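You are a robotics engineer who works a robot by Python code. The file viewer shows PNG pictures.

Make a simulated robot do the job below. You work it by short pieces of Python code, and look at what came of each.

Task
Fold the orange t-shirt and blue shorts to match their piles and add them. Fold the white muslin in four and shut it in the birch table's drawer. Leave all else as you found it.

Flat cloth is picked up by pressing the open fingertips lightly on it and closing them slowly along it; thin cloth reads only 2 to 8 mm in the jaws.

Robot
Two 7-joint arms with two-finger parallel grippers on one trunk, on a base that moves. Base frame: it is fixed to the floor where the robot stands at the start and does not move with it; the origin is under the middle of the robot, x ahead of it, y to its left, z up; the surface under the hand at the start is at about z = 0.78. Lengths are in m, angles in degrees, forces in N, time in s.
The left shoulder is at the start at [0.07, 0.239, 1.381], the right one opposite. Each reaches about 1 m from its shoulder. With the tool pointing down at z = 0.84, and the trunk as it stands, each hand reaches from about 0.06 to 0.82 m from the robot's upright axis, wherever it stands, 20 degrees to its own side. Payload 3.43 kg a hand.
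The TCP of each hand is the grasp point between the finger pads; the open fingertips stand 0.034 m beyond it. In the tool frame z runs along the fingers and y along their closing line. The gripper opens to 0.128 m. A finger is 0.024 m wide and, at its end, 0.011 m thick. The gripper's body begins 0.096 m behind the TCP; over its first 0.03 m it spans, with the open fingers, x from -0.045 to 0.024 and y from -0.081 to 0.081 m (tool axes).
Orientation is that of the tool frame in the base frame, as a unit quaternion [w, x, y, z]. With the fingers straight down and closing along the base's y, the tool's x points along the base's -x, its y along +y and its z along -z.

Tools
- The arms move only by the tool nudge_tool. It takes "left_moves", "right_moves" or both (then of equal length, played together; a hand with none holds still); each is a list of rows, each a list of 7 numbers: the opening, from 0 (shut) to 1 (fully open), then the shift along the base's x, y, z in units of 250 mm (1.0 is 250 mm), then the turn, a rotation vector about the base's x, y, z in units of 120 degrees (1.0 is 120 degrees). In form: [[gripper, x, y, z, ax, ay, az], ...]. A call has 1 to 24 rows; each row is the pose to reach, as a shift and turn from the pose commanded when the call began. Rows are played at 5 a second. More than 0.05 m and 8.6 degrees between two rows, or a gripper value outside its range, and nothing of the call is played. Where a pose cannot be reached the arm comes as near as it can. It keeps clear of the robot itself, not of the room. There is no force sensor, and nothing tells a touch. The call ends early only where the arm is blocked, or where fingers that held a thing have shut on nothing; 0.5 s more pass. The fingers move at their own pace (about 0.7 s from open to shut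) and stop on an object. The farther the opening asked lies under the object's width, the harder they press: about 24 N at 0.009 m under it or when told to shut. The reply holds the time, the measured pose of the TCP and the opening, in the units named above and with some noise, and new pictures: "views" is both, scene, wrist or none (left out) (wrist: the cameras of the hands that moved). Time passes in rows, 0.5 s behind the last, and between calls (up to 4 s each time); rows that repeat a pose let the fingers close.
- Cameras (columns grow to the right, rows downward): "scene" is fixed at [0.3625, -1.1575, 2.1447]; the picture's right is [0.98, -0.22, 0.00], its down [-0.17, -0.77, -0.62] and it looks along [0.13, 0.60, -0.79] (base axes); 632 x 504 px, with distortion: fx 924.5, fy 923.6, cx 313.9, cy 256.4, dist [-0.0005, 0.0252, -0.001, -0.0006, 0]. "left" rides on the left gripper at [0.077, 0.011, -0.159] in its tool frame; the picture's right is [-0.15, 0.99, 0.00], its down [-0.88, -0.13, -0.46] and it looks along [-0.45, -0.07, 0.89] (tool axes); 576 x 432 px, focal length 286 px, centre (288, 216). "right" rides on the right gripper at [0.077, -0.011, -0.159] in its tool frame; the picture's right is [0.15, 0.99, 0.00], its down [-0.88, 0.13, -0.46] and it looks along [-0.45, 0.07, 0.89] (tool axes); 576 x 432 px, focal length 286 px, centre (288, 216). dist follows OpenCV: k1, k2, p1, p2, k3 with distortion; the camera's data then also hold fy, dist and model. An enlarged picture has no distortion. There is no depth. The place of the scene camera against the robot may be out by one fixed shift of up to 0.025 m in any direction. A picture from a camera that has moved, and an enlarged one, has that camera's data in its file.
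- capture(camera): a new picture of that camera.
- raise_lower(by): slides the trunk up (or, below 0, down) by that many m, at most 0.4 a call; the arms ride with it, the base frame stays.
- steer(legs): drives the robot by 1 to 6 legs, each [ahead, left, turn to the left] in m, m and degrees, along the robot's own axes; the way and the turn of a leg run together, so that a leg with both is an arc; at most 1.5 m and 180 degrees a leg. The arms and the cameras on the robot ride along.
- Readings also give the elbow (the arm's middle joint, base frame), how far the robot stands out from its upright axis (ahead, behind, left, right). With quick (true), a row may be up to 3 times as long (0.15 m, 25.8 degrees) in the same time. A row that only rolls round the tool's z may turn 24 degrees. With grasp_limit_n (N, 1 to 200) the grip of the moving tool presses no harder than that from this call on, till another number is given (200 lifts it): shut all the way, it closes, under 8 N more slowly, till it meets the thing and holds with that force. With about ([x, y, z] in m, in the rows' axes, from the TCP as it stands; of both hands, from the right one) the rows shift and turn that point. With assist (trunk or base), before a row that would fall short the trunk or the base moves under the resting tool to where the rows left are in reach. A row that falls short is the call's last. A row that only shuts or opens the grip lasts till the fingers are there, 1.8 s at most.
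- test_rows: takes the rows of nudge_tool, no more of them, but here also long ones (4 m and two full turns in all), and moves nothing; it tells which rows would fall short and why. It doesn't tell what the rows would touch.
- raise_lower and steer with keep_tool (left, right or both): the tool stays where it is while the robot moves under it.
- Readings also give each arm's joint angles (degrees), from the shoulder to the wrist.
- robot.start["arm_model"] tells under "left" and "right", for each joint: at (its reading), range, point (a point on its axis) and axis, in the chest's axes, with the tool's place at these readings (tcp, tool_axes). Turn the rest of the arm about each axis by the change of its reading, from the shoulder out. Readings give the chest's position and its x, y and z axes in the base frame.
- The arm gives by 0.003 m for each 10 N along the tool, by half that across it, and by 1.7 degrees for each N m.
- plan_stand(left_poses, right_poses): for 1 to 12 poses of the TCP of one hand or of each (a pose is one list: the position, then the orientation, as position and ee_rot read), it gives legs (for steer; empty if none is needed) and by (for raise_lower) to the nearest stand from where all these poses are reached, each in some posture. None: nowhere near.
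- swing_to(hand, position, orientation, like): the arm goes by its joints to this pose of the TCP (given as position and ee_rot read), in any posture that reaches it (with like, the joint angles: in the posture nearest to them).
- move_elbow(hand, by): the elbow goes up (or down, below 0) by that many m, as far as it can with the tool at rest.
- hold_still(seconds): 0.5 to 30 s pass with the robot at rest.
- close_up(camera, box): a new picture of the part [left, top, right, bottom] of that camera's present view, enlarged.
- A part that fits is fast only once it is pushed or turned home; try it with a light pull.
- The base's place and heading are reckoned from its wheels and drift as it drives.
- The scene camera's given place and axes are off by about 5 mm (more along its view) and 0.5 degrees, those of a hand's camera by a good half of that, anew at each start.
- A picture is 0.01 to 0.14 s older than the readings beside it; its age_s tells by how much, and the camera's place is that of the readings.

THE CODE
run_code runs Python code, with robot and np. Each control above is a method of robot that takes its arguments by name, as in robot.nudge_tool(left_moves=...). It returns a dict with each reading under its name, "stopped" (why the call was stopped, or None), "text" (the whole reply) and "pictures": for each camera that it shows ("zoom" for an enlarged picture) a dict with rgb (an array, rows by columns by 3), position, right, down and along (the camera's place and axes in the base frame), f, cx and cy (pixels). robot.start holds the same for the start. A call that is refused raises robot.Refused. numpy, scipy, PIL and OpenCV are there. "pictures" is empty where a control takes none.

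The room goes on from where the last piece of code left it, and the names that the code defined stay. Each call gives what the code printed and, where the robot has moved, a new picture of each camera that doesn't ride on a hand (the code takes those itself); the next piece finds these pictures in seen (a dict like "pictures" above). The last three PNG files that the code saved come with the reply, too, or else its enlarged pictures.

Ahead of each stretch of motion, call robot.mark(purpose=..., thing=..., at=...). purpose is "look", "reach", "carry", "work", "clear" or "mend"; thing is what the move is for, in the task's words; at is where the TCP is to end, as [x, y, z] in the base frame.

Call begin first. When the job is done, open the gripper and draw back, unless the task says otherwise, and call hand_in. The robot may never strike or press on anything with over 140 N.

Request:
begin()

```text
The code runs in /workdir/runs/start0.
t: 0.0
left_position: [0.5213, -0.0478, 1.3779]
left_ee_rot: [0.0, -0.001, 1.0, 0.0]
left_finger_gap: 0.128
left_joint angles: [113.9, 10.2, -84.7, 92.8, -66.0, 97.7, -94.5]
left_elbow: [0.46, 0.283, 1.557]
right_position: [0.3739, -0.3661, 1.4254]
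right_ee_rot: [0.001, 0.001, 1.0, 0.001]
right_finger_gap: 0.128
right_joint angles: [-0.8, 126.9, 27.7, 123.1, -45.8, 88.2, -137.8]
right_elbow: [0.103, -0.573, 1.65]
trunk travel left (down, up): [-0.861, 0.079]
robot x, y, heading: [0.0001, -0.0009, -0.2]
stands out: [0.57, 0.3, 0.34, 0.66]
chest position: [0.0044, -0.0022, 1.3808]
chest axes: [[1.0, 0.0, -0.0032], [0.0, 1.0, 0.0016], [0.0032, -0.0016, 1.0]]
at 0 s; pictures: scene
```

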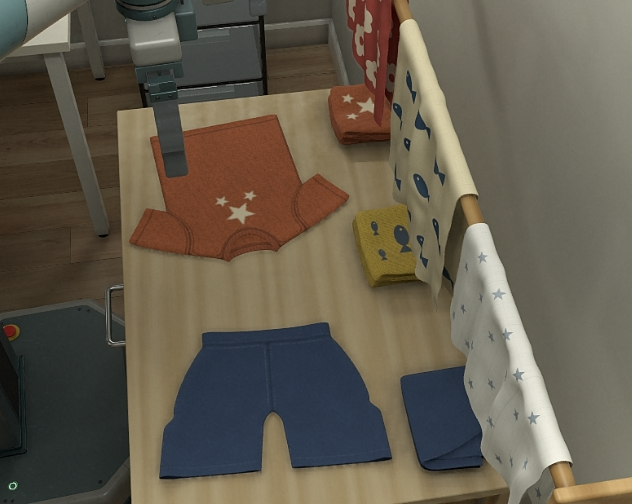

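```python
import numpy as np, cv2, json
from PIL import Image
print(robot.start.keys())
print({k:v for k,v in robot.start.items() if k not in ('pictures','text')})
S=robot.start['pictures']['scene']
print({k:v for k,v in S.items() if k!='rgb'})
def save(p,name,scale=1):
    im=Image.fromarray(p['rgb'] if isinstance(p,dict) else p)
    if scale!=1: im=im.resize((int(im.width*scale),int(im.height*scale)),Image.LANCZOS)
    im.save(name)
L=robot.capture(camera='left'); R=robot.capture(camera='right')
print(L['text'])
save(L['pictures']['left'],'l.png',1.5); save(R['pictures']['right'],'r.png',1.5); save(S,'s.png',2)
```

```text
dict_keys(['stopped', 'text', 't', 'left_position', 'left_ee_rot', 'left_finger_gap', 'left_joint angles', 'left_elbow', 'right_position', 'right_ee_rot', 'right_finger_gap', 'right_joint angles', 'right_elbow', 'trunk travel left (down, up)', 'robot x, y, heading', 'stands out', 'chest position', 'chest axes', 'pictures', 'arm_model'])
{'stopped': None, 't': 0.0, 'left_position': [0.5213, -0.0478, 1.3779], 'left_ee_rot': [0.0, -0.001, 1.0, 0.0], 'left_finger_gap': 0.128, 'left_joint angles': [113.9, 10.2, -84.7, 92.8, -66.0, 97.7, -94.5], 'left_elbow': [0.46, 0.283, 1.557], 'right_position': [0.3739, -0.3661, 1.4254], 'right_ee_rot': [0.001, 0.001, 1.0, 0.001], 'right_finger_gap': 0.128, 'right_joint angles': [-0.8, 126.9, 27.7, 123.1, -45.8, 88.2, -137.8], 'right_elbow': [0.103, -0.573, 1.65], 'trunk travel left (down, up)': [-0.861, 0.079], 'robot x, y, heading': [0.0001, -0.0009, -0.2], 'stands out': [0.57, 0.3, 0.34, 0.66], 'chest position': [0.0044, -0.0022, 1.3808], 'chest axes': [[1.0, 0.0, -0.0032], [0.0, 1.0, 0.0016], [0.0032, -0.0016, 1.0]], 'arm_model': {'left': {'at': [113.9, 10.15, -84.72, 92.75, -66.04, 97.69, -94.54], 'range': [[-66.0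, 170.0], [-23.0, 147.0], [-147.0, 147.0], [2.0, 144.0], [-164.0, 164.0], [-115.0, 115.0], [-172.0, 172.0]], 'point': [[0.0656, 0.1655, 0.0003], [0.0656, 0.2416, 0.0002], [0.1811, 0.2643, 0.0518], [0.4546, 0.2854, 0.1773], [0.4926, 0.1833, 0.2054], [0.5108, -0.0427, 0.2369], [0.5112, -0.0429, 0.1819]], 'axis': [[0.0, -1.0, 0.0016], [-0.408, 0.0014, 0.913], [-0.8987, -0.1769, -0.4014], [0.4211, -0.0919, -0.9023], [-0.0794, 0.9873, -0.1377], [0.9967, 0.0811, 0.0067], [-0.007, 0.0033, 1.0]], 'slides': [False, False, False, False, False, False, False], 'tcp': [0.5125, -0.0435, 0.0009], 'tool_axes': [[-1.0, -0.002, -0.007], [-0.0019, 1.0, -0.0034], [0.007, -0.0033, -1.0]]}, 'right': {'at': [-0.8, 126.94, 27.65, 123.15, -45.78, 88.19, -137.79], 'range': [[-66.0, 170.0], [-23.0, 147.0], [-147.0, 147.0], [2.0, 144.0], [-164.0, 164.0], [-115.0, 115.0], [-172.0, 172.0]], 'point': [[0.0656, -0.1611, 0.0008], [0.0656, -0.2373, 0.0009], [0.0664, -0.3399, 0.0783], [0.0974, -0.5701, 0.2707], [0.1933, -0.5147, 0.2907], [0.363, -0.3612, 0.2845], [0.3634, -0.3613, 0.2295]], 'axis': [[0.0, -1.0, 0.0016], [-0.9999, 0.0, 0.0108], [0.0065, -0.7983, 0.6022], [-0.4565, 0.5335, 0.7121], [0.7414, 0.6705, -0.0271], [-0.6709, 0.7415, -0.0062], [0.0074, -0.0016, -1.0]], 'slides': [False, False, False, False, False, False, False], 'tcp': [0.3648, -0.3616, 0.0485], 'tool_axes': [[-1.0, 0.0012, -0.0074], [0.0012, 1.0, -0.0016], [0.0074, -0.0016, -1.0]]}}}
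{'position': array([ 0.3625, -1.1575,  2.1447]), 'right': array([ 0.9766, -0.2151,  0.    ]), 'down': array([-0.169 , -0.7674, -0.6185]), 'along': array([ 0.1331,  0.604 , -0.7858]), 'f': 924.5, 'cx': 313.9, 'cy': 256.4, 'fy': 923.6, 'dist': array([-0.0005,  0.0252, -0.001 , -0.0006,  0.    ]), 'model': 'radial', 'age_s': 0.046}
taken
at 0 s; pictures: l.png, r.png, s.png
```

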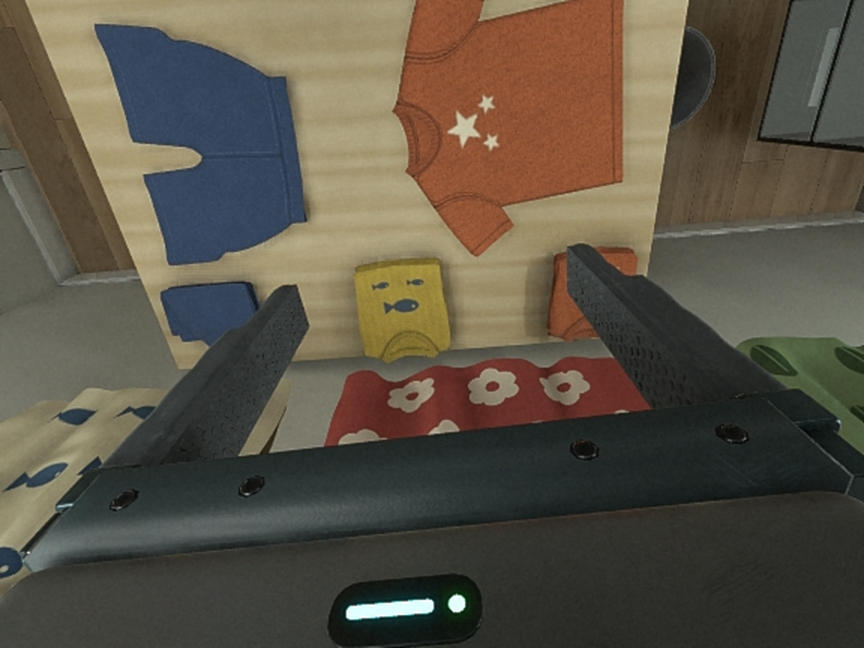

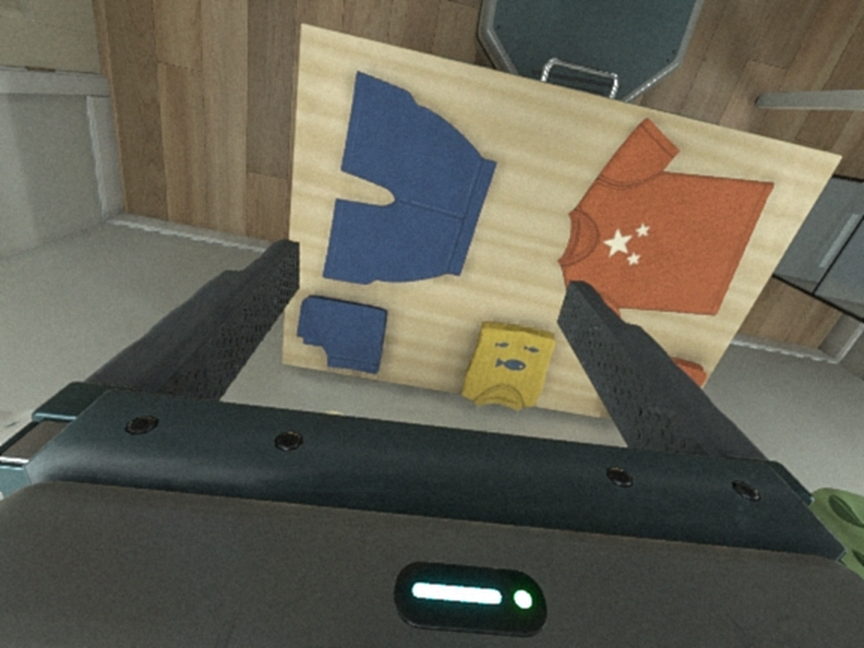

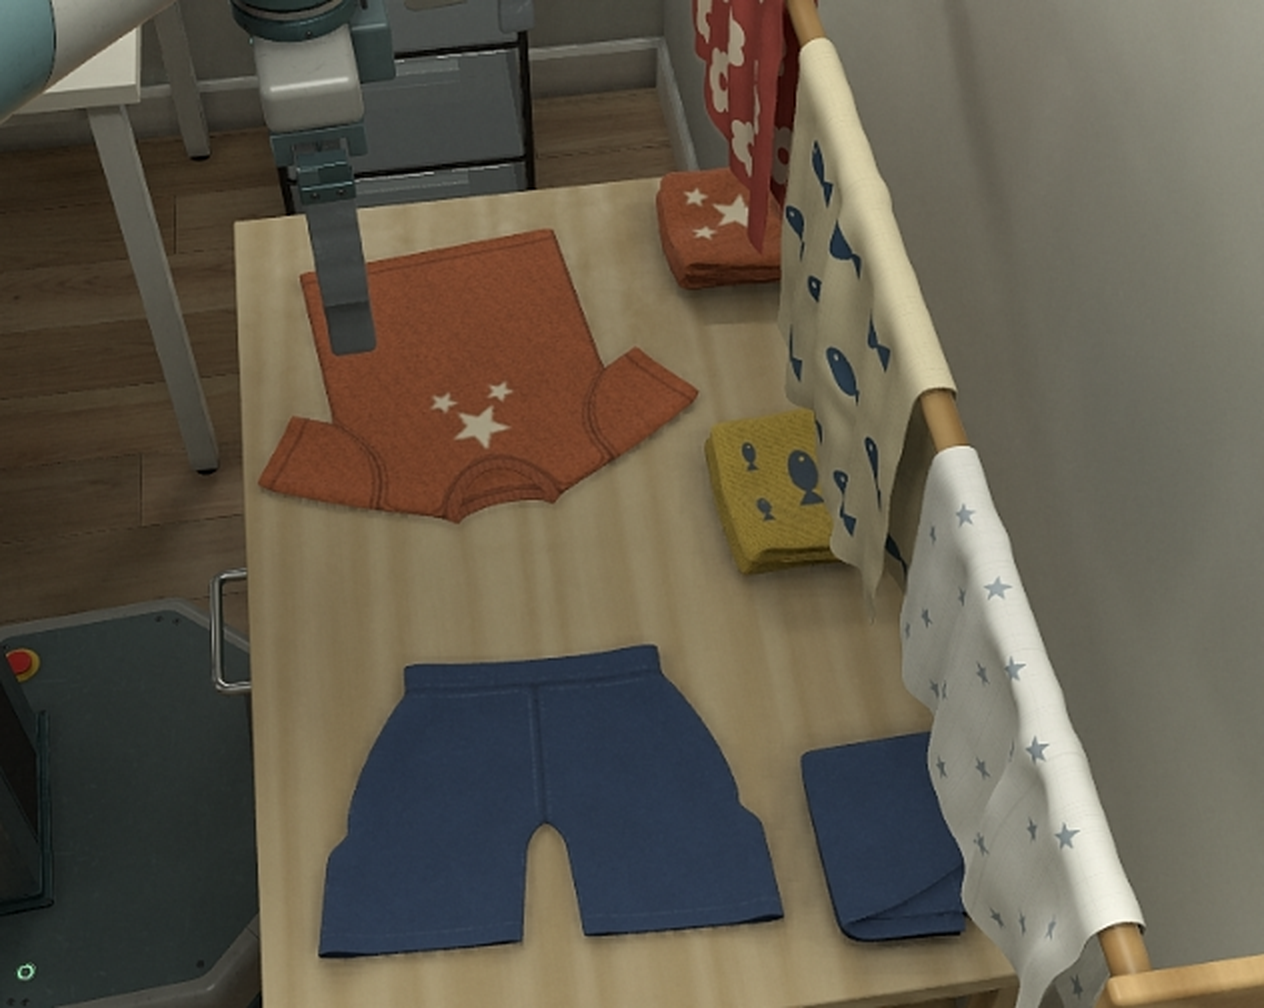

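```python
PL=L['pictures']['left']; PR=R['pictures']['right']
print({k:v for k,v in PL.items() if k!='rgb'})
z1=robot.close_up(camera='scene',box=[310,70,420,160])['pictures']['zoom']
z2=robot.close_up(camera='scene',box=[335,190,455,300])['pictures']['zoom']
z3=robot.close_up(camera='scene',box=[385,350,525,490])['pictures']['zoom']
print(z1['rgb'].shape, {k:v for k,v in z1.items() if k!='rgb'})
save(z1,'z1.png');save(z2,'z2.png');save(z3,'z3.png')
```

```text
{'position': array([ 0.445 , -0.0373,  1.5371]), 'right': array([1.437e-01, 9.896e-01, 4.000e-04]), 'down': array([ 0.8807, -0.1281,  0.456 ]), 'along': array([ 0.4513, -0.0652, -0.8899]), 'f': 286.0, 'cx': 288.0, 'cy': 216.0, 'age_s': 0.027}
(504, 632, 3) {'position': array([ 0.3625, -1.1575,  2.1447]), 'right': array([ 0.9766, -0.2151,  0.    ]), 'down': array([-0.169 , -0.7674, -0.6185]), 'along': array([ 0.1331,  0.604 , -0.7858]), 'f': 5180.2, 'cx': 29.5, 'cy': 1044.6, 'age_s': 0.046}
at 0 s; pictures: z1.png, z2.png, z3.png
```

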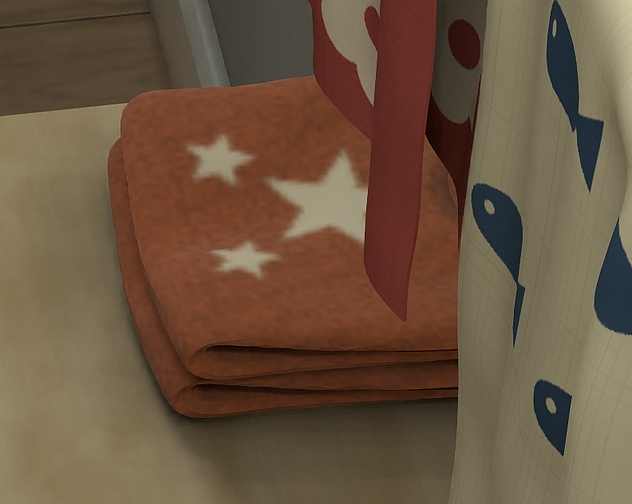

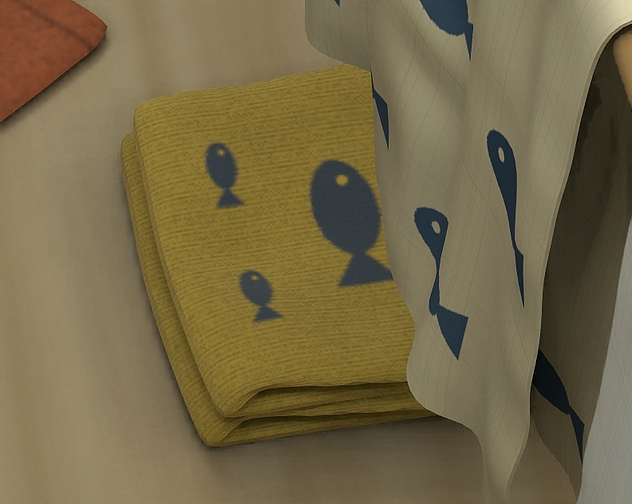

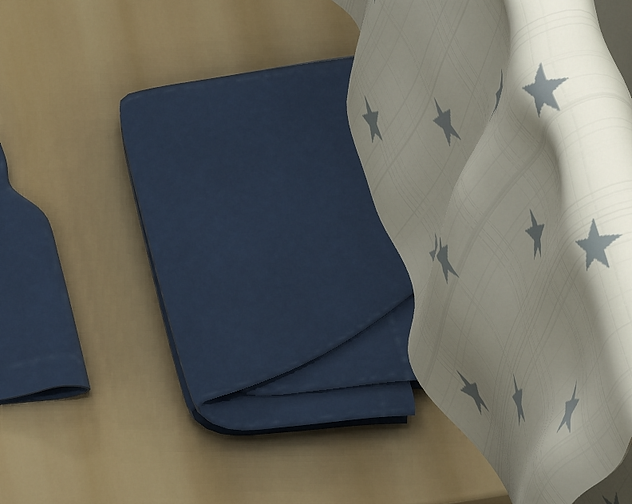

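```python
z4=robot.close_up(camera='left',box=[340,145,450,240])['pictures']['zoom']
z5=robot.close_up(camera='left',box=[220,155,330,255])['pictures']['zoom']
z6=robot.close_up(camera='right',box=[180,180,280,265])['pictures']['zoom']
save(z4,'z4.png');save(z5,'z5.png');save(z6,'z6.png')
```

```text
at 0 s; pictures: z4.png, z5.png, z6.png
```

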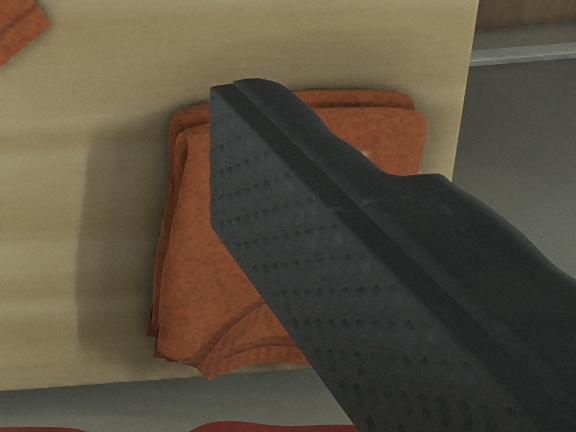

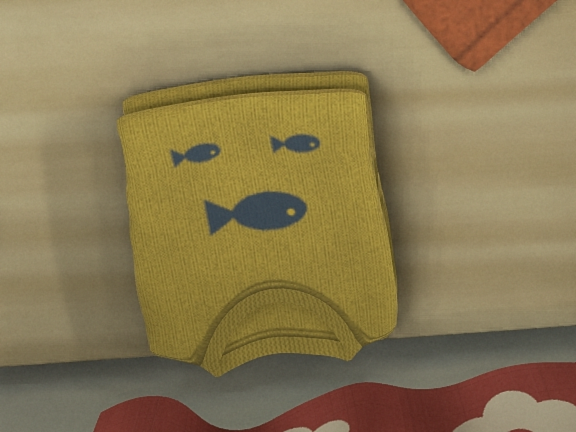

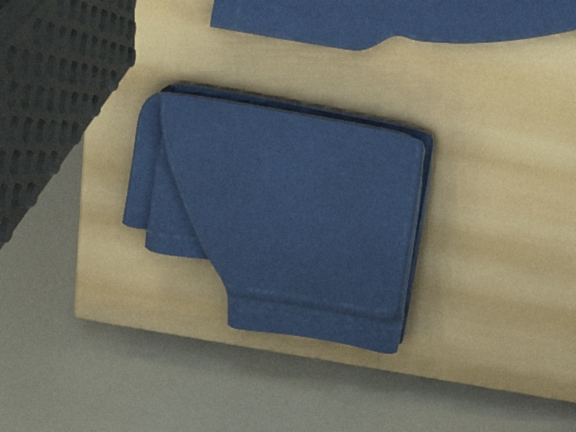

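```python
def proj(p,X):
    X=np.atleast_2d(np.asarray(X,float))-p['position']
    x=X@p['right']/(X@p['along']); y=X@p['down']/(X@p['along'])
    if 'dist' in p:
        k1,k2,p1,p2,k3=p['dist']; r2=x*x+y*y; k=1+k1*r2+k2*r2**2+k3*r2**3
        x,y=x*k+2*p1*x*y+p2*(r2+2*x*x), y*k+p1*(r2+2*y*y)+2*p2*x*y
    return np.stack([p['cx']+p['f']*x,p['cy']+p.get('fy',p['f'])*y],1)
def ray(p,u,v):
    x=(u-p['cx'])/p['f']; y=(v-p['cy'])/p.get('fy',p['f'])
    if 'dist' in p:
        K=np.array([[p['f'],0,p['cx']],[0,p['fy'],p['cy']],[0,0,1]])
        x,y=cv2.undistortPoints(np.array([[[u,v]]],float),K,np.array(p['dist']))[0,0]
    d=p['along']+x*p['right']+y*p['down']; return d/np.linalg.norm(d)
def onz(p,u,v,z=0.78):
    d=ray(p,u,v); return p['position']+d*(z-p['position'][2])/d[2]
def tri(obs):
    A=np.zeros((3,3));b=np.zeros(3)
    for p,u,v in obs:
        d=ray(p,u,v);M=np.eye(3)-np.outer(d,d);A+=M;b+=M@p['position']
    X=np.linalg.solve(A,b)
    return X,[float(np.linalg.norm(np.cross(X-p['position'],ray(p,u,v)))) for p,u,v in obs]
def top(p,z=0.78,xr=(0.2,1.0),yr=(-0.75,0.5),res=1000,grid=True,step=0.05):
    # picture: up = +x, left = +y
    xs=np.arange(xr[1],xr[0],-1/res); ys=np.arange(yr[1],yr[0],-1/res)
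    Y,X=np.meshgrid(ys,xs); P=np.stack([X.ravel(),Y.ravel(),np.full(X.size,z)],1)
    uv=proj(p,P).reshape(X.shape+(2,)).astype(np.float32)
    im=cv2.remap(p['rgb'],uv[...,0],uv[...,1],cv2.INTER_CUBIC)
    if grid:
        ov=im.copy()
        for x in np.arange(np.ceil(xr[0]/step)*step,xr[1],step):
            r=int(round((xr[1]-x)*res)); cv2.line(ov,(0,r),(im.shape[1],r),(255,255,255),1)
        for y in np.arange(np.ceil(yr[0]/step)*step,yr[1],step):
            c=int(round((yr[1]-y)*res)); cv2.line(ov,(c,0),(c,im.shape[0]),(255,255,255),1)
        im=cv2.addWeighted(im,0.75,ov,0.25,0)
        for x in np.arange(np.ceil(xr[0]/step)*step,xr[1],step):
            r=int(round((xr[1]-x)*res)); cv2.putText(im,'%.2f'%x,(2,r+4),0,0.4,(0,255,255),1)
        for y in np.arange(np.ceil(yr[0]/step)*step,yr[1],step):
            c=int(round((yr[1]-y)*res)); cv2.putText(im,'%.2f'%y,(c-16,12),0,0.38,(0,255,255),1)
    return im
save(top(S),'ts.png');save(top(PL),'tl.png');save(top(PR),'tr.png')
```

```text
at 0 s; pictures: ts.png, tl.png, tr.png
```

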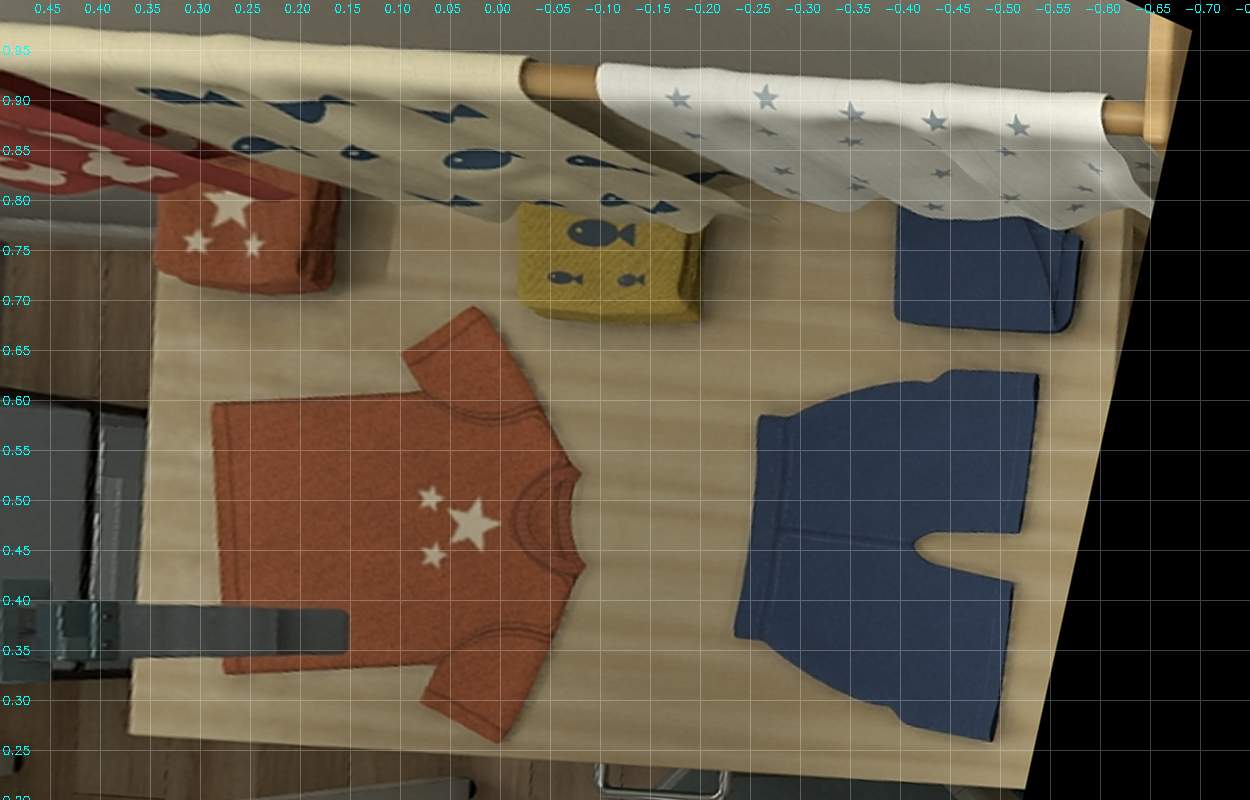

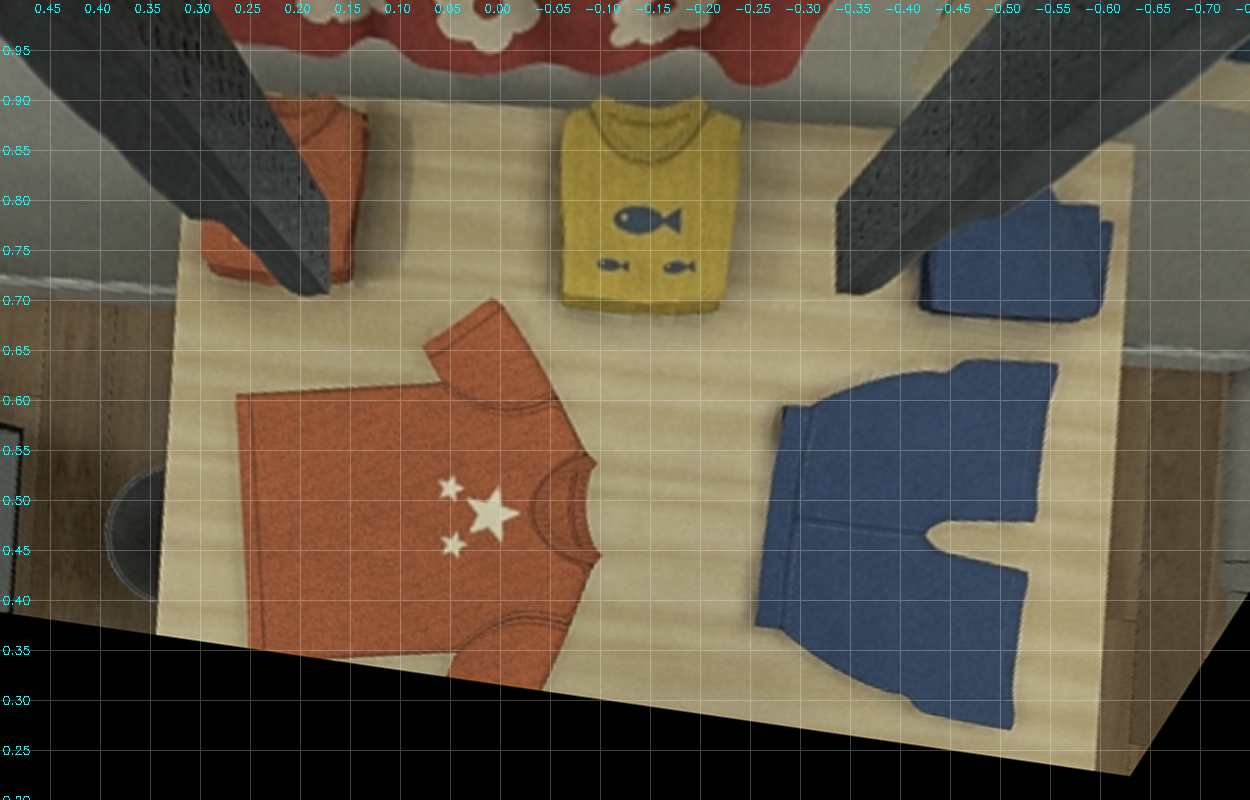

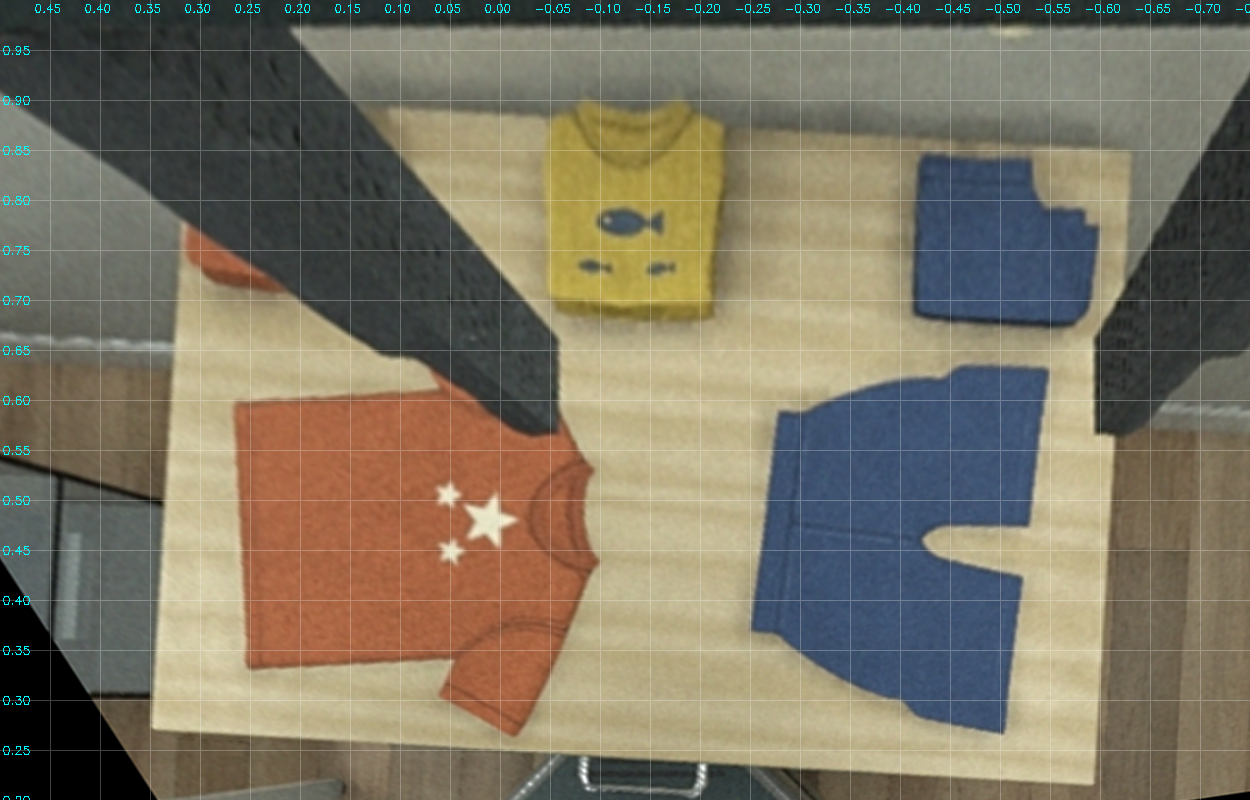

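```python
a=robot.close_up(camera='scene',box=[195,180,305,270])['pictures']['zoom']
b=robot.close_up(camera='scene',box=[270,150,380,240])['pictures']['zoom']
c=robot.close_up(camera='scene',box=[150,390,300,504])['pictures']['zoom']
save(a,'z1.png');save(b,'z2.png');save(c,'z3.png')
```

```text
at 0 s; pictures: z1.png, z2.png, z3.png
```

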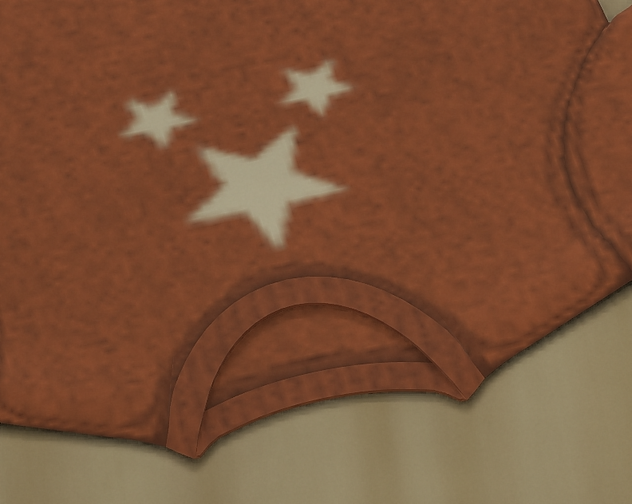

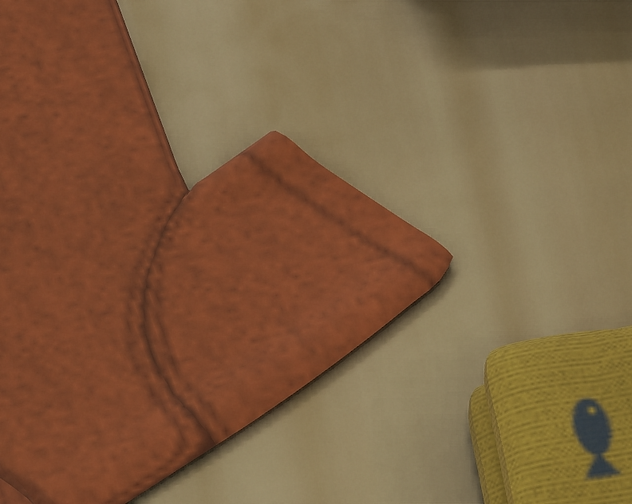

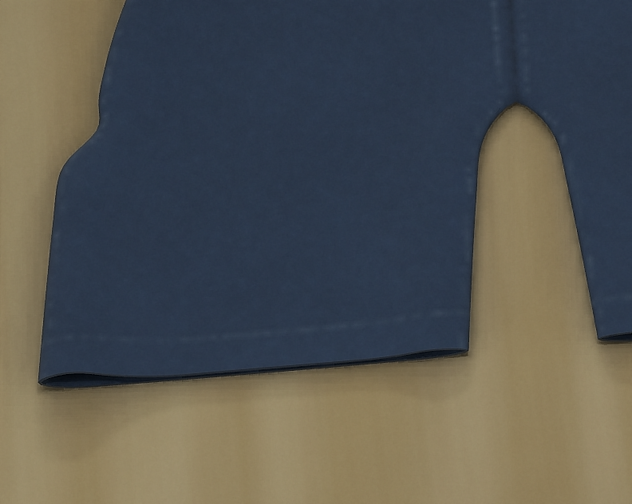

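```python
from scipy.spatial.transform import Rotation as Rot
from scipy.optimize import least_squares
def patch(p,c,h,z=0.78,res=2000):
    xs=c[0]+np.arange(h,-h-1e-9,-1/res); ys=c[1]+np.arange(h,-h-1e-9,-1/res)
    Y,X=np.meshgrid(ys,xs); P=np.stack([X.ravel(),Y.ravel(),np.full(X.size,z)],1)
    uv=proj(p,P).reshape(X.shape+(2,)).astype(np.float32)
    im=cv2.remap(p['rgb'],uv[...,0],uv[...,1],cv2.INTER_CUBIC).astype(np.float32)
    return cv2.GaussianBlur(im,(0,0),2)
def match(pa,ca,pb,cb,h=0.02,s=0.03,z=0.78,res=2000):
    t=patch(pa,ca,h,z,res); im=patch(pb,cb,h+s,z,res)
    r=cv2.matchTemplate(im,t,cv2.TM_CCOEFF_NORMED); i,j=np.unravel_index(r.argmax(),r.shape)
    return np.array([cb[0]+s-i/res,cb[1]+s-j/res,z]),r.max()
feats=[(0.597,0.265),(0.48,0.01),(0.505,0.052),(0.448,0.05),(0.531,-0.093),(0.438,-0.098),(0.343,0.045),(0.265,-0.015),(0.307,0.06),(0.589,-0.279),(0.37,-0.252),(0.46,-0.423),(0.474,-0.529),(0.424,-0.521),(0.631,-0.548),(0.267,-0.504),(0.272,0.347),(0.632,-0.46)]
obs=[]
for f in feats:
    o={'R':proj(PR,[*f,0.78])[0]}
    X,s=match(PR,f,S,(f[0]-0.005,f[1]+0.015)); 
    if s>0.9:o['S']=proj(S,X)[0]
    X2,s2=match(PR,f,PL,(f[0]+0.005,f[1]-0.003))
    uv=proj(PL,X2)[0]
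    if s2>0.9 and uv[1]>8:o['L']=uv
    print(f,(X[:2]-f).round(4),round(s,2),(X2[:2]-f).round(4),round(s2,2))
    obs.append(o)
```

```text
(0.597, 0.265) [-0.0005  0.0225] 0.98 [ 0.008  -0.0015] 0.98
(0.48, 0.01) [-0.004  0.017] 0.99 [ 0.0065 -0.0025] 0.99
(0.505, 0.052) [-0.0035  0.0175] 0.98 [ 0.0065 -0.0025] 0.98
(0.448, 0.05) [-0.004   0.0175] 0.99 [ 0.0065 -0.002 ] 0.98
(0.531, -0.093) [-0.0035  0.0125] 0.98 [ 0.007 -0.002] 0.99
(0.438, -0.098) [-0.005  0.013] 0.98 [ 0.006  -0.0015] 0.99
(0.343, 0.045) [-0.006   0.0185] 0.99 [ 0.0065 -0.001 ] 0.97
(0.265, -0.015) [-0.007   0.0135] 0.93 [ 0.02   -0.0035] 0.01
(0.307, 0.06) [-0.006   0.0185] 0.99 [ 0.035  -0.0145] 0.22
(0.589, -0.279) [-0.0035  0.0195] 0.98 [ 0.006 -0.001] 0.96
(0.37, -0.252) [-0.006  0.017] 0.99 [ 0.0055 -0.0025] 0.97
(0.46, -0.423) [-0.0055  0.0065] 0.97 [ 0.006  -0.0035] 0.99
(0.474, -0.529) [-0.0065  0.006 ] 0.97 [ 0.005 -0.006] 0.99
(0.424, -0.521) [-0.0055  0.0065] 0.97 [ 0.005  -0.0055] 0.99
(0.631, -0.548) [-0.005   0.0065] 0.95 [ 0.0055 -0.0095] 0.99
(0.267, -0.504) [-0.0085  0.009 ] 0.96 [ 0.004  -0.0075] 0.99
(0.272, 0.347) [-0.005  0.022] 0.99 [0.035 0.027] 0.0
(0.632, -0.46) [-0.004  0.011] 0.99 [ 0.006 -0.004] 0.99
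at 0 s; pictures: none, as the robot has not moved
```

```python
def adj(p,d):
    q=dict(p); Rm=Rot.from_rotvec(d[3:6]).as_matrix()
    q['position']=p['position']+d[:3]
    for k in('right','down','along'): q[k]=Rm@p[k]
    return q
use=[i for i in range(len(feats)) if i not in (9,10)]
def resid(x):
    cams={'S':adj(S,x[0:6]),'L':adj(PL,x[6:12]),'R':adj(PR,x[12:18])}
    z=x[18]; r=[]
    for n,i in enumerate(use):
        P=[x[19+2*n],x[20+2*n],z+(0.004 if i!=16 else 0)]
        for k,uv in obs[i].items(): r+=list((proj(cams[k],P)[0]-uv)/0.6)
    r+=list(x[0:3]/0.014)+list(x[3:6]/np.radians(0.4))
    for o in(6,12): r+=list(x[o:o+3]/0.002)+list(x[o+3:o+6]/np.radians(0.25))
    r.append((z-0.78)/0.006)
    return np.array(r)
x0=np.r_[np.zeros(18),0.78,np.array([feats[i] for i in use]).ravel()]
sol=least_squares(resid,x0); x=sol.x
print('S',x[:3].round(4),np.degrees(x[3:6]).round(2));print('L',x[6:9].round(4),np.degrees(x[9:12]).round(2));print('R',x[12:15].round(4),np.degrees(x[15:18]).round(2));print(x[18],sol.cost, np.sqrt(np.linalg.inv(sol.jac.T@sol.jac)[18,18]))
print(x[19:].reshape(-1,2).round(3))
dS=x[:6].copy(); dL0=x[6:12].copy(); dR0=x[12:18].copy()
Sc=adj(S,dS); PLc=adj(PL,dL0); PRc=adj(PR,dR0)
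a=robot.close_up(camera='left',box=[0,230,200,400])['pictures']['zoom']
b=robot.close_up(camera='left',box=[200,200,460,320])['pictures']['zoom']
c=robot.close_up(camera='scene',box=[330,0,530,330])['pictures']['zoom']
save(a,'z1.png',1.5);save(b,'z2.png',1.5);save(c,'z3.png',2)
```

```text
S [ 0.0105  0.0073 -0.0079] [-0.35  0.02  0.02]
L [-0.0008  0.     -0.0007] [0.28 0.1  0.  ]
R [ 0.0006 -0.0002  0.0012] [ 0.08 -0.18 -0.14]
0.777050173847948 12.794463552969082 0.004795217482283439
[[ 0.603  0.267]
 [ 0.484  0.012]
 [ 0.509  0.053]
 [ 0.452  0.052]
 [ 0.535 -0.092]
 [ 0.442 -0.097]
 [ 0.347  0.047]
 [ 0.269 -0.015]
 [ 0.311  0.062]
 [ 0.464 -0.423]
 [ 0.477 -0.529]
 [ 0.427 -0.521]
 [ 0.633 -0.549]
 [ 0.269 -0.503]
 [ 0.277  0.353]
 [ 0.635 -0.458]]
at 0 s; pictures: z1.png, z2.png, z3.png
```

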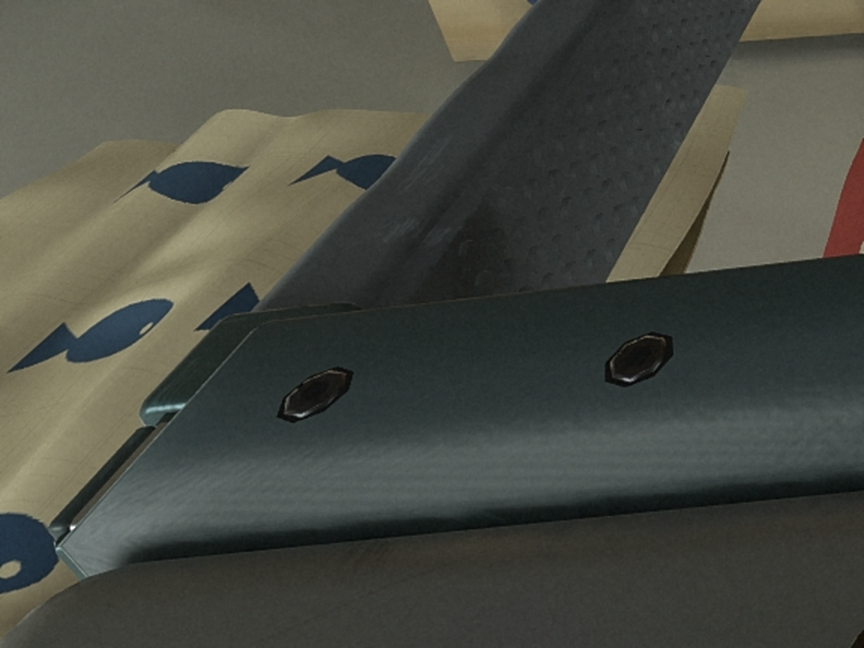

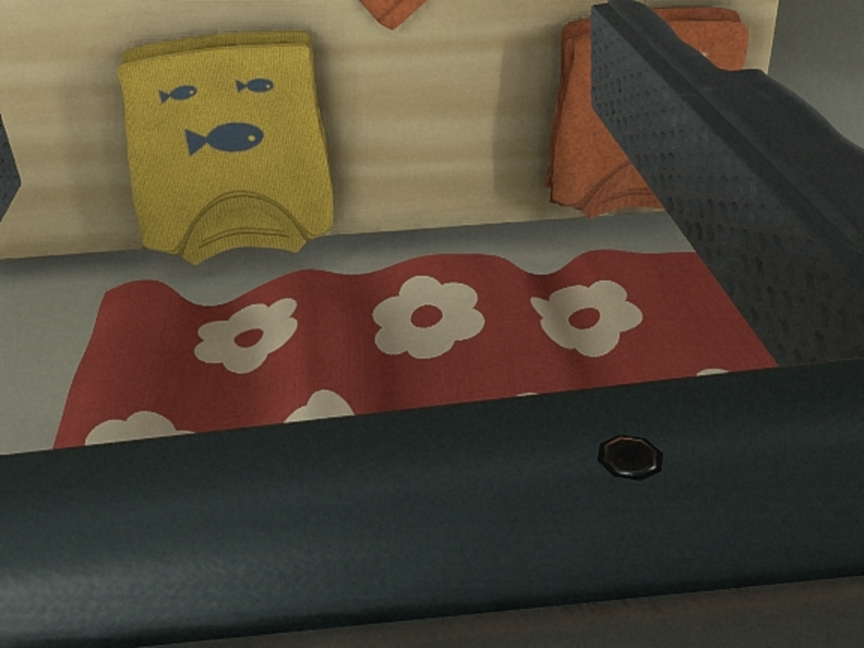

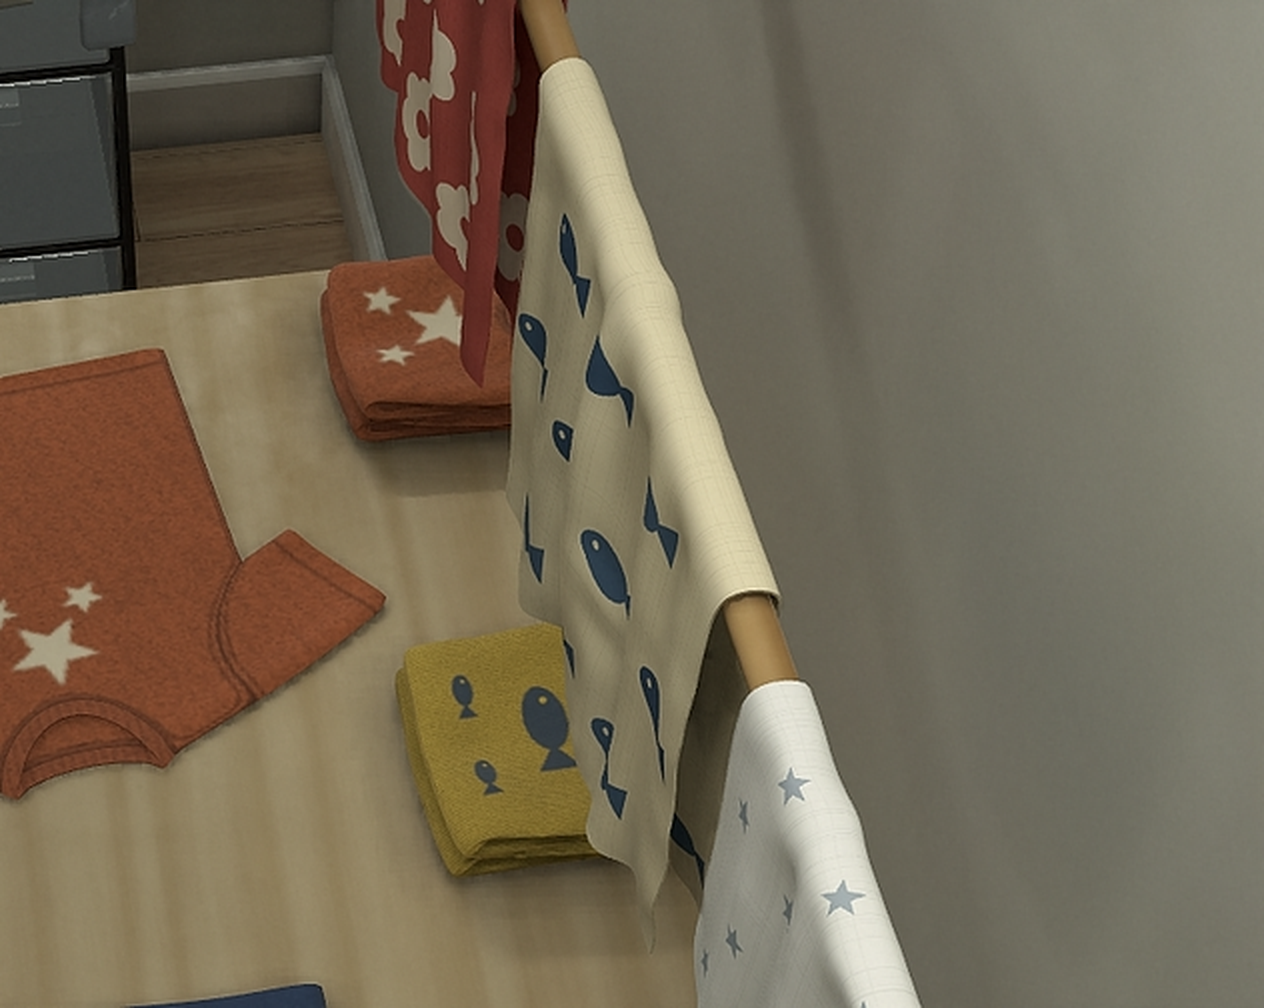

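```python
ac=adj(a,dL0);bc=adj(b,dL0);cc=adj(c,dS)
print('red corner',tri([(bc,105/1.5,292/1.5),(cc,482/2,386/2)]))
X,e=tri([(ac,146/1.5,330/1.5),(cc,594/2,545/2)]);print('fish eye',X,e)
print('fish tail',tri([(ac,8/1.5,372/1.5),(cc,629/2,615/2)]))
print('fish corner',tri([(ac,742/1.5,88/1.5),(cc,506/2,487/2)]))
print('yellow eye',tri([(bc,254/1.5,138/1.5),(cc,541/2,699/2)]))
def onx(p,u,v,x0,k=0.056):
    # vertical plane x = x0 + k*y
    d=ray(p,u,v);o=p['position'];t=(x0+k*o[1]-o[0])/(d[0]-k*d[1]);return o+t*d
for x0 in(0.70,0.72,0.74,0.76):
    print(x0,[onx(Sc,u,v,x0).round(3) for u,v in[(405,12),(470,208),(563,475)]])
```

```text
red corner (array([ 0.69556403, -0.166693  ,  1.13756942]), [0.00017752075655647374, 0.0001775207565565342])
fish eye [ 0.67643411 -0.39384134  1.26588246] [0.0007836291172911473, 0.0007836291172912676]
fish tail (array([ 0.67888067, -0.43913954,  1.27310053]), [0.002667617557931774, 0.0026676175579316386])
fish corner (array([ 0.6925065 , -0.23128678,  1.1326776 ]), [0.001841904688099948, 0.0018419046881001904])
yellow eye (array([ 0.7678038 , -0.11362039,  0.81008281]), [0.001137392060808814, 0.0011373920608088435])
0.7 [array([ 0.686, -0.256,  1.42 ]), array([ 0.668, -0.569,  1.407]), array([ 0.651, -0.87 ,  1.406])]
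0.72 [array([ 0.709, -0.188,  1.365]), array([ 0.691, -0.525,  1.352]), array([ 0.672, -0.848,  1.35 ])]
0.74 [array([ 0.733, -0.12 ,  1.311]), array([ 0.713, -0.48 ,  1.296]), array([ 0.694, -0.827,  1.295])]
0.76 [array([ 0.757, -0.052,  1.256]), array([ 0.736, -0.436,  1.241]), array([ 0.715, -0.806,  1.239])]
at 0 s; pictures: none, as the robot has not moved
```

```python
from scipy.spatial.transform import Slerp
from scipy.interpolate import PchipInterpolator, CubicSpline
def q2R(q): return Rot.from_quat([q[1],q[2],q[3],q[0]])
def R2q(R): q=R.as_quat(); return [float(q[3]),float(q[0]),float(q[1]),float(q[2])]
DOWN=q2R([0,0,1,0])
def ori(yaw=0,pitch=0,roll=0):
    # yaw about base z; pitch>0 swings the fingers toward base +x; roll>0 swings them toward base +y
    return Rot.from_rotvec([np.radians(roll),0,0])*Rot.from_rotvec([0,-np.radians(pitch),0])*Rot.from_rotvec([0,0,np.radians(yaw)])*DOWN
TIP=0.034
cmd={h:dict(p=np.array(robot.start[h+'_position']),R=q2R(robot.start[h+'_ee_rot']),g=0.128) for h in('left','right')}
last=robot.start
def tipof(c): return c['p']+c['R'].apply([0,0,TIP])
def W(tip,R,g): return dict(p=np.array(tip,float)-R.apply([0,0,TIP]),R=R,g=g)
def sample(h,wps,s,start=None):
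    # smooth curve (of the fingertips) through the waypoints, s in 0..len(wps)
    ks=[start or cmd[h]]+wps; t=np.arange(len(ks))
    T=PchipInterpolator(t,np.array([tipof(k) for k in ks]))(s)
    Rs=Slerp(t,Rot.concatenate([k['R'] for k in ks]))(s)
    G=np.interp(s,t,[k['g'] for k in ks])
    return [W(T[i],Rs[i],G[i]) for i in range(len(s))]
def plan(left=None,right=None,step=0.045,ang=8.0,n=None,ease=True):
    d={h:w for h,w in(('left',left),('right',right)) if w}
    K=len(next(iter(d.values()))); s=np.linspace(0,K,200*K+1)
    cost=np.zeros(len(s)-1)
    for h,w in d.items():
        P=sample(h,w,s)
        dp=np.linalg.norm(np.diff([k['p'] for k in P],axis=0),axis=1)/step
        Rs=Rot.concatenate([k['R'] for k in P]); da=np.degrees((Rs[1:]*Rs[:-1].inv()).magnitude())/ang
        cost=np.maximum(cost,np.maximum(dp,da))
    c=np.r_[0,np.cumsum(cost+1e-7)]
    N=n or int(np.ceil(c[-1]))+(1 if ease else 0)
    w=np.ones(N)
    if ease and N>=3: w[0]=0.55;w[-1]=0.45
    u=np.cumsum(w)/w.sum()
    ss=np.clip(np.interp(u*c[-1],c,s),0,K)
    return {h:sample(h,wp,ss) for h,wp in d.items()}
def rows_of(h,P):
    c=cmd[h]
    return [[float(np.clip(k['g']/0.128,0,1))]+[float(v) for v in (k['p']-c['p'])/0.25]+[float(v) for v in np.degrees((k['R']*c['R'].inv()).as_rotvec())/120] for k in P]
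def test(pl):
    N=len(next(iter(pl.values()))); idx=sorted(set(np.linspace(0,N-1,min(N,24)).round().astype(int)))
    r=robot.test_rows(**{h+'_moves':rows_of(h,[P[i] for i in idx]) for h,P in pl.items()}); print(N,'rows:',r['text']); return r
def report(r):
    for h in('left','right'):
        p=np.array(r[h+'_position']);R=q2R(r[h+'_ee_rot'])
        print(h,'tip',(p+R.apply([0,0,TIP])).round(4),'err mm',((p-cmd[h]['p'])*1000).round(1),'deg %.1f'%np.degrees((R*cmd[h]['R'].inv()).magnitude()),'gap',r[h+'_finger_gap'],'elbow',r[h+'_elbow'],'q',r[h+'_joint angles'])
    print('t',r['t'],'stopped',r['stopped'],'chest',r['chest position'])
def play(pl,quiet=False,**kw):
    global last
    N=len(next(iter(pl.values()))); nch=int(np.ceil(N/24)); cuts=np.linspace(0,N,nch+1).round().astype(int)
    for a_,b_ in zip(cuts[:-1],cuts[1:]):
        r=robot.nudge_tool(**{h+'_moves':rows_of(h,P[a_:b_]) for h,P in pl.items()},**kw); last=r
        bad=r['stopped'] is not None or 'short' in r['text']
        for h,P in pl.items():
            cmd[h]=dict(P[b_-1])
            if bad: cmd[h]['p']=np.array(r[h+'_position']);cmd[h]['R']=q2R(r[h+'_ee_rot'])
        if bad: print(r['text']); break
    if not quiet: report(r)
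    return r
def cat(*pls): return {h:sum([p[h] for p in pls],[]) for h in pls[0]}
def cam(h): return robot.capture(camera=h)['pictures'][h]
ZT=0.778
R0=ori(3.2)
pl=plan(left=[W([0.56,0.16,1.12],ori(1.5),0.08),W([0.578,0.238,0.86],R0,0.05)],right=[W([0.36,0.02,1.12],ori(1.5),0.08),W([0.362,0.226,0.86],R0,0.05)])
test(pl)
```

```text
19 rows: right hand would fall short: row 8, 9, 10, 11, 12, 13, 14, 15, 16, 17, 18, 19 (row 8: joint 1, 2 at its end (1 is at the shoulder); short by 0.04 m and 0.0 degrees; another posture of the arm reaches the last pose; with assist the robot looks for a place from which the rows are in reach)
at 0 s; pictures: scene
```

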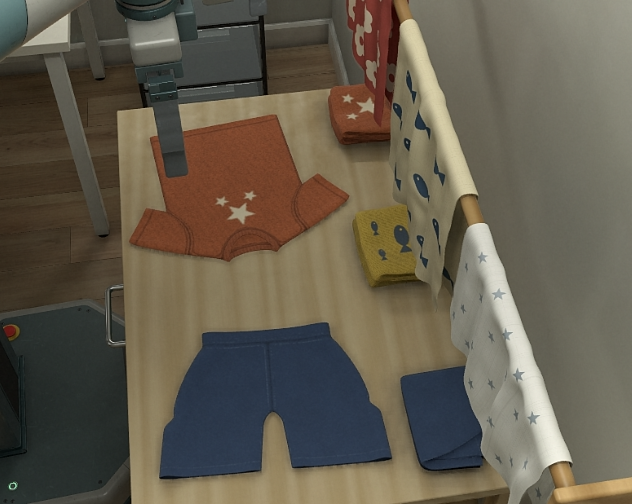

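```python
AM=robot.start['arm_model']
def chest(r=None):
    r=r or last; return np.array(r['chest position']),np.array(r['chest axes']).T
def fk(h,q,ch=None):
    m=AM[h]; Rm=np.eye(3); t=np.zeros(3); pts=[];axs=[]
    for i in range(7):
        a=np.array(m['axis'][i]);a=a/np.linalg.norm(a);p=np.array(m['point'][i])
        pts.append(Rm@p+t);axs.append(Rm@a)
        Ri=Rot.from_rotvec(a*np.radians(q[i]-m['at'][i])).as_matrix()
        t=Rm@(p-Ri@p)+t; Rm=Rm@Ri
    c,C=ch or chest()
    return C@(Rm@np.array(m['tcp'])+t)+c, Rot.from_matrix(C@Rm@np.array(m['tool_axes']).T), np.array(pts)@C.T+c, np.array(axs)@C.T
for h in('left','right'):
    p,R_,pts,_=fk(h,robot.start[h+'_joint angles']);print(p,R2q(R_),pts.round(3))
def ik(h,w,q0,ch=None,reg=0.002,elb=None):
    rg=np.array(AM[h]['range'])
    def f(q):
        p,R_,pts,_=fk(h,q,ch)
        r=np.r_[(p-w['p'])*100,(R_*w['R'].inv()).as_rotvec()*30,(q-q0)*reg]
        if elb is not None: r=np.r_[r,(pts[3]-elb)*1.0]
        return r
    s=least_squares(f,np.clip(q0,rg[:,0]+1.1,rg[:,1]-1.1),bounds=(rg[:,0]+1,rg[:,1]-1),max_nfev=80)
    return s.x,np.linalg.norm(s.fun[:6])
def sols(h,w,n=30,ch=None):
    rg=np.array(AM[h]['range']);rng=np.random.default_rng(0);out=[]
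    for i in range(n):
        q,e=ik(h,w,rng.uniform(rg[:,0],rg[:,1]),ch,reg=0.0005)
        if e<0.05: out.append((q,fk(h,q,ch)[2][3]))
    out.sort(key=lambda o:o[1][2])
    for q,e in out: print(q.round(0),e.round(2))
print('right');sols('right',W([0.362,0.226,0.78],R0,0))
print('left');sols('left',W([0.578,0.238,0.78],R0,0))
```

```text
[ 0.51667935 -0.04536058  1.38009207] [0.001618907653307701, -0.0012122280641473342, 0.999997488092832, -0.0009661517255527801] [[ 0.07   0.163  1.381]
 [ 0.07   0.239  1.381]
 [ 0.186  0.262  1.432]
 [ 0.46   0.283  1.557]
 [ 0.498  0.181  1.585]
 [ 0.516 -0.045  1.616]
 [ 0.516 -0.045  1.561]]
[ 0.36964488 -0.36392321  1.42788215] [0.0027325260924716127, 0.0005651397160181442, 0.9999960413567148, 0.00036220043434951064] [[ 0.07  -0.163  1.381]
 [ 0.07  -0.24   1.381]
 [ 0.071 -0.342  1.458]
 [ 0.103 -0.573  1.65 ]
 [ 0.199 -0.518  1.67 ]
 [ 0.368 -0.364  1.664]
 [ 0.369 -0.364  1.609]]
right
[  13.  -22.  -54.   77.   -2. -103.   53.] [ 0.18 -0.05  1.01]
[  13.  -22.  -54.   77.   -2. -103.   53.] [ 0.18 -0.05  1.01]
[  16.  -21.  -57.   77.    2. -103.   57.] [ 0.19 -0.06  1.01]
[  22.  -17.  -65.   77.   13. -101.   65.] [ 0.23 -0.08  1.01]
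[  26.  -16.  -71.   77.   20. -100.   70.] [ 0.26 -0.09  1.02]
[ 27. -15. -72.  77.  21. -99.  72.] [ 0.26 -0.1   1.02]
[ 33. -14. -80.  77.  31. -96.  79.] [ 0.3  -0.11  1.04]
[ 42. -13. -90.  77.  42. -90.  87.] [ 0.34 -0.11  1.08]
[  47.  -13.  -97.   77. -132.   86.  -88.] [ 0.37 -0.11  1.1 ]
[  53.  -15. -105.   77.   56.  -79.   97.] [ 0.39 -0.1   1.13]
[  57.  -16. -110.   77. -120.   75.  -81.] [ 0.4  -0.09  1.15]
[  59.  -17. -113.   77. -117.   73.  -79.] [ 0.41 -0.09  1.16]
[  70.  -22. -126.   77. -105.   60.  -74.] [ 0.43 -0.05  1.23]
[  70.  -22. -126.   77.   75.  -60.  106.] [ 0.43 -0.05  1.23]
[  70.  -22. -126.   77.   75.  -60.  106.] [ 0.43 -0.05  1.23]
left
[  21.   11.  -15.   86.   16. -104.   18.] [0.25 0.31 1.  ]
[  22.   15.  -21.   86.   21. -102.   22.] [0.26 0.34 1.01]
[ 25.  20. -29.  86.  29. -99.  29.] [0.27 0.37 1.02]
[  30.   27.  -42.   86. -141.   93. -142.] [0.29 0.41 1.06]
[ 37.  32. -55.  86.  47. -87.  45.] [0.31 0.44 1.09]
[ 40.  34. -62.  86.  51. -84.  48.] [0.32 0.45 1.11]
[ 48.  36. -75.  86.  57. -77.  53.] [0.35 0.47 1.14]
[ 48.  36. -75.  86.  57. -77.  53.] [0.35 0.47 1.14]
[  50.   37.  -79.   86. -121.   75. -126.] [0.35 0.47 1.15]
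[  60.   37.  -94.   86. -114.   67. -121.] [0.38 0.47 1.2 ]
[  73.   34. -117.   86. -105.   54. -116.] [0.42 0.45 1.26]
[  87.   23. -146.   86.   91.  -33.   68.] [0.47 0.39 1.33]
at 0 s; pictures: none, as the robot has not moved
```

```python
pl=plan(left=[W([0.578,0.243,0.87],R0,0.04)])
test(pl)
robot.mark(purpose='reach',thing='orange t-shirt',at=[0.578,0.243,0.81])
r=play(pl)
A=cam('left'); save(A,'l.png',1.5)
```

```text
14 rows: every row is in reach
left tip [0.5766 0.2442 0.8709] err mm [-1.5  1.4  0.9] deg 0.4 gap 0.0405 elbow [0.401, 0.498, 1.29] q [76.3, 41.1, -107.6, 97.9, -105.3, 65.2, -115.1]
right tip [ 0.3737 -0.3652  1.3915] err mm [-0.2  0.8  0.1] deg 0.1 gap 0.128 elbow [0.102, -0.573, 1.649] q [-0.7, 126.8, 27.6, 123.0, -45.8, 88.3, -137.9]
t 4.1 stopped None chest [0.0043, -0.0006, 1.3802]
at 4 s; pictures: scene, l.png
```

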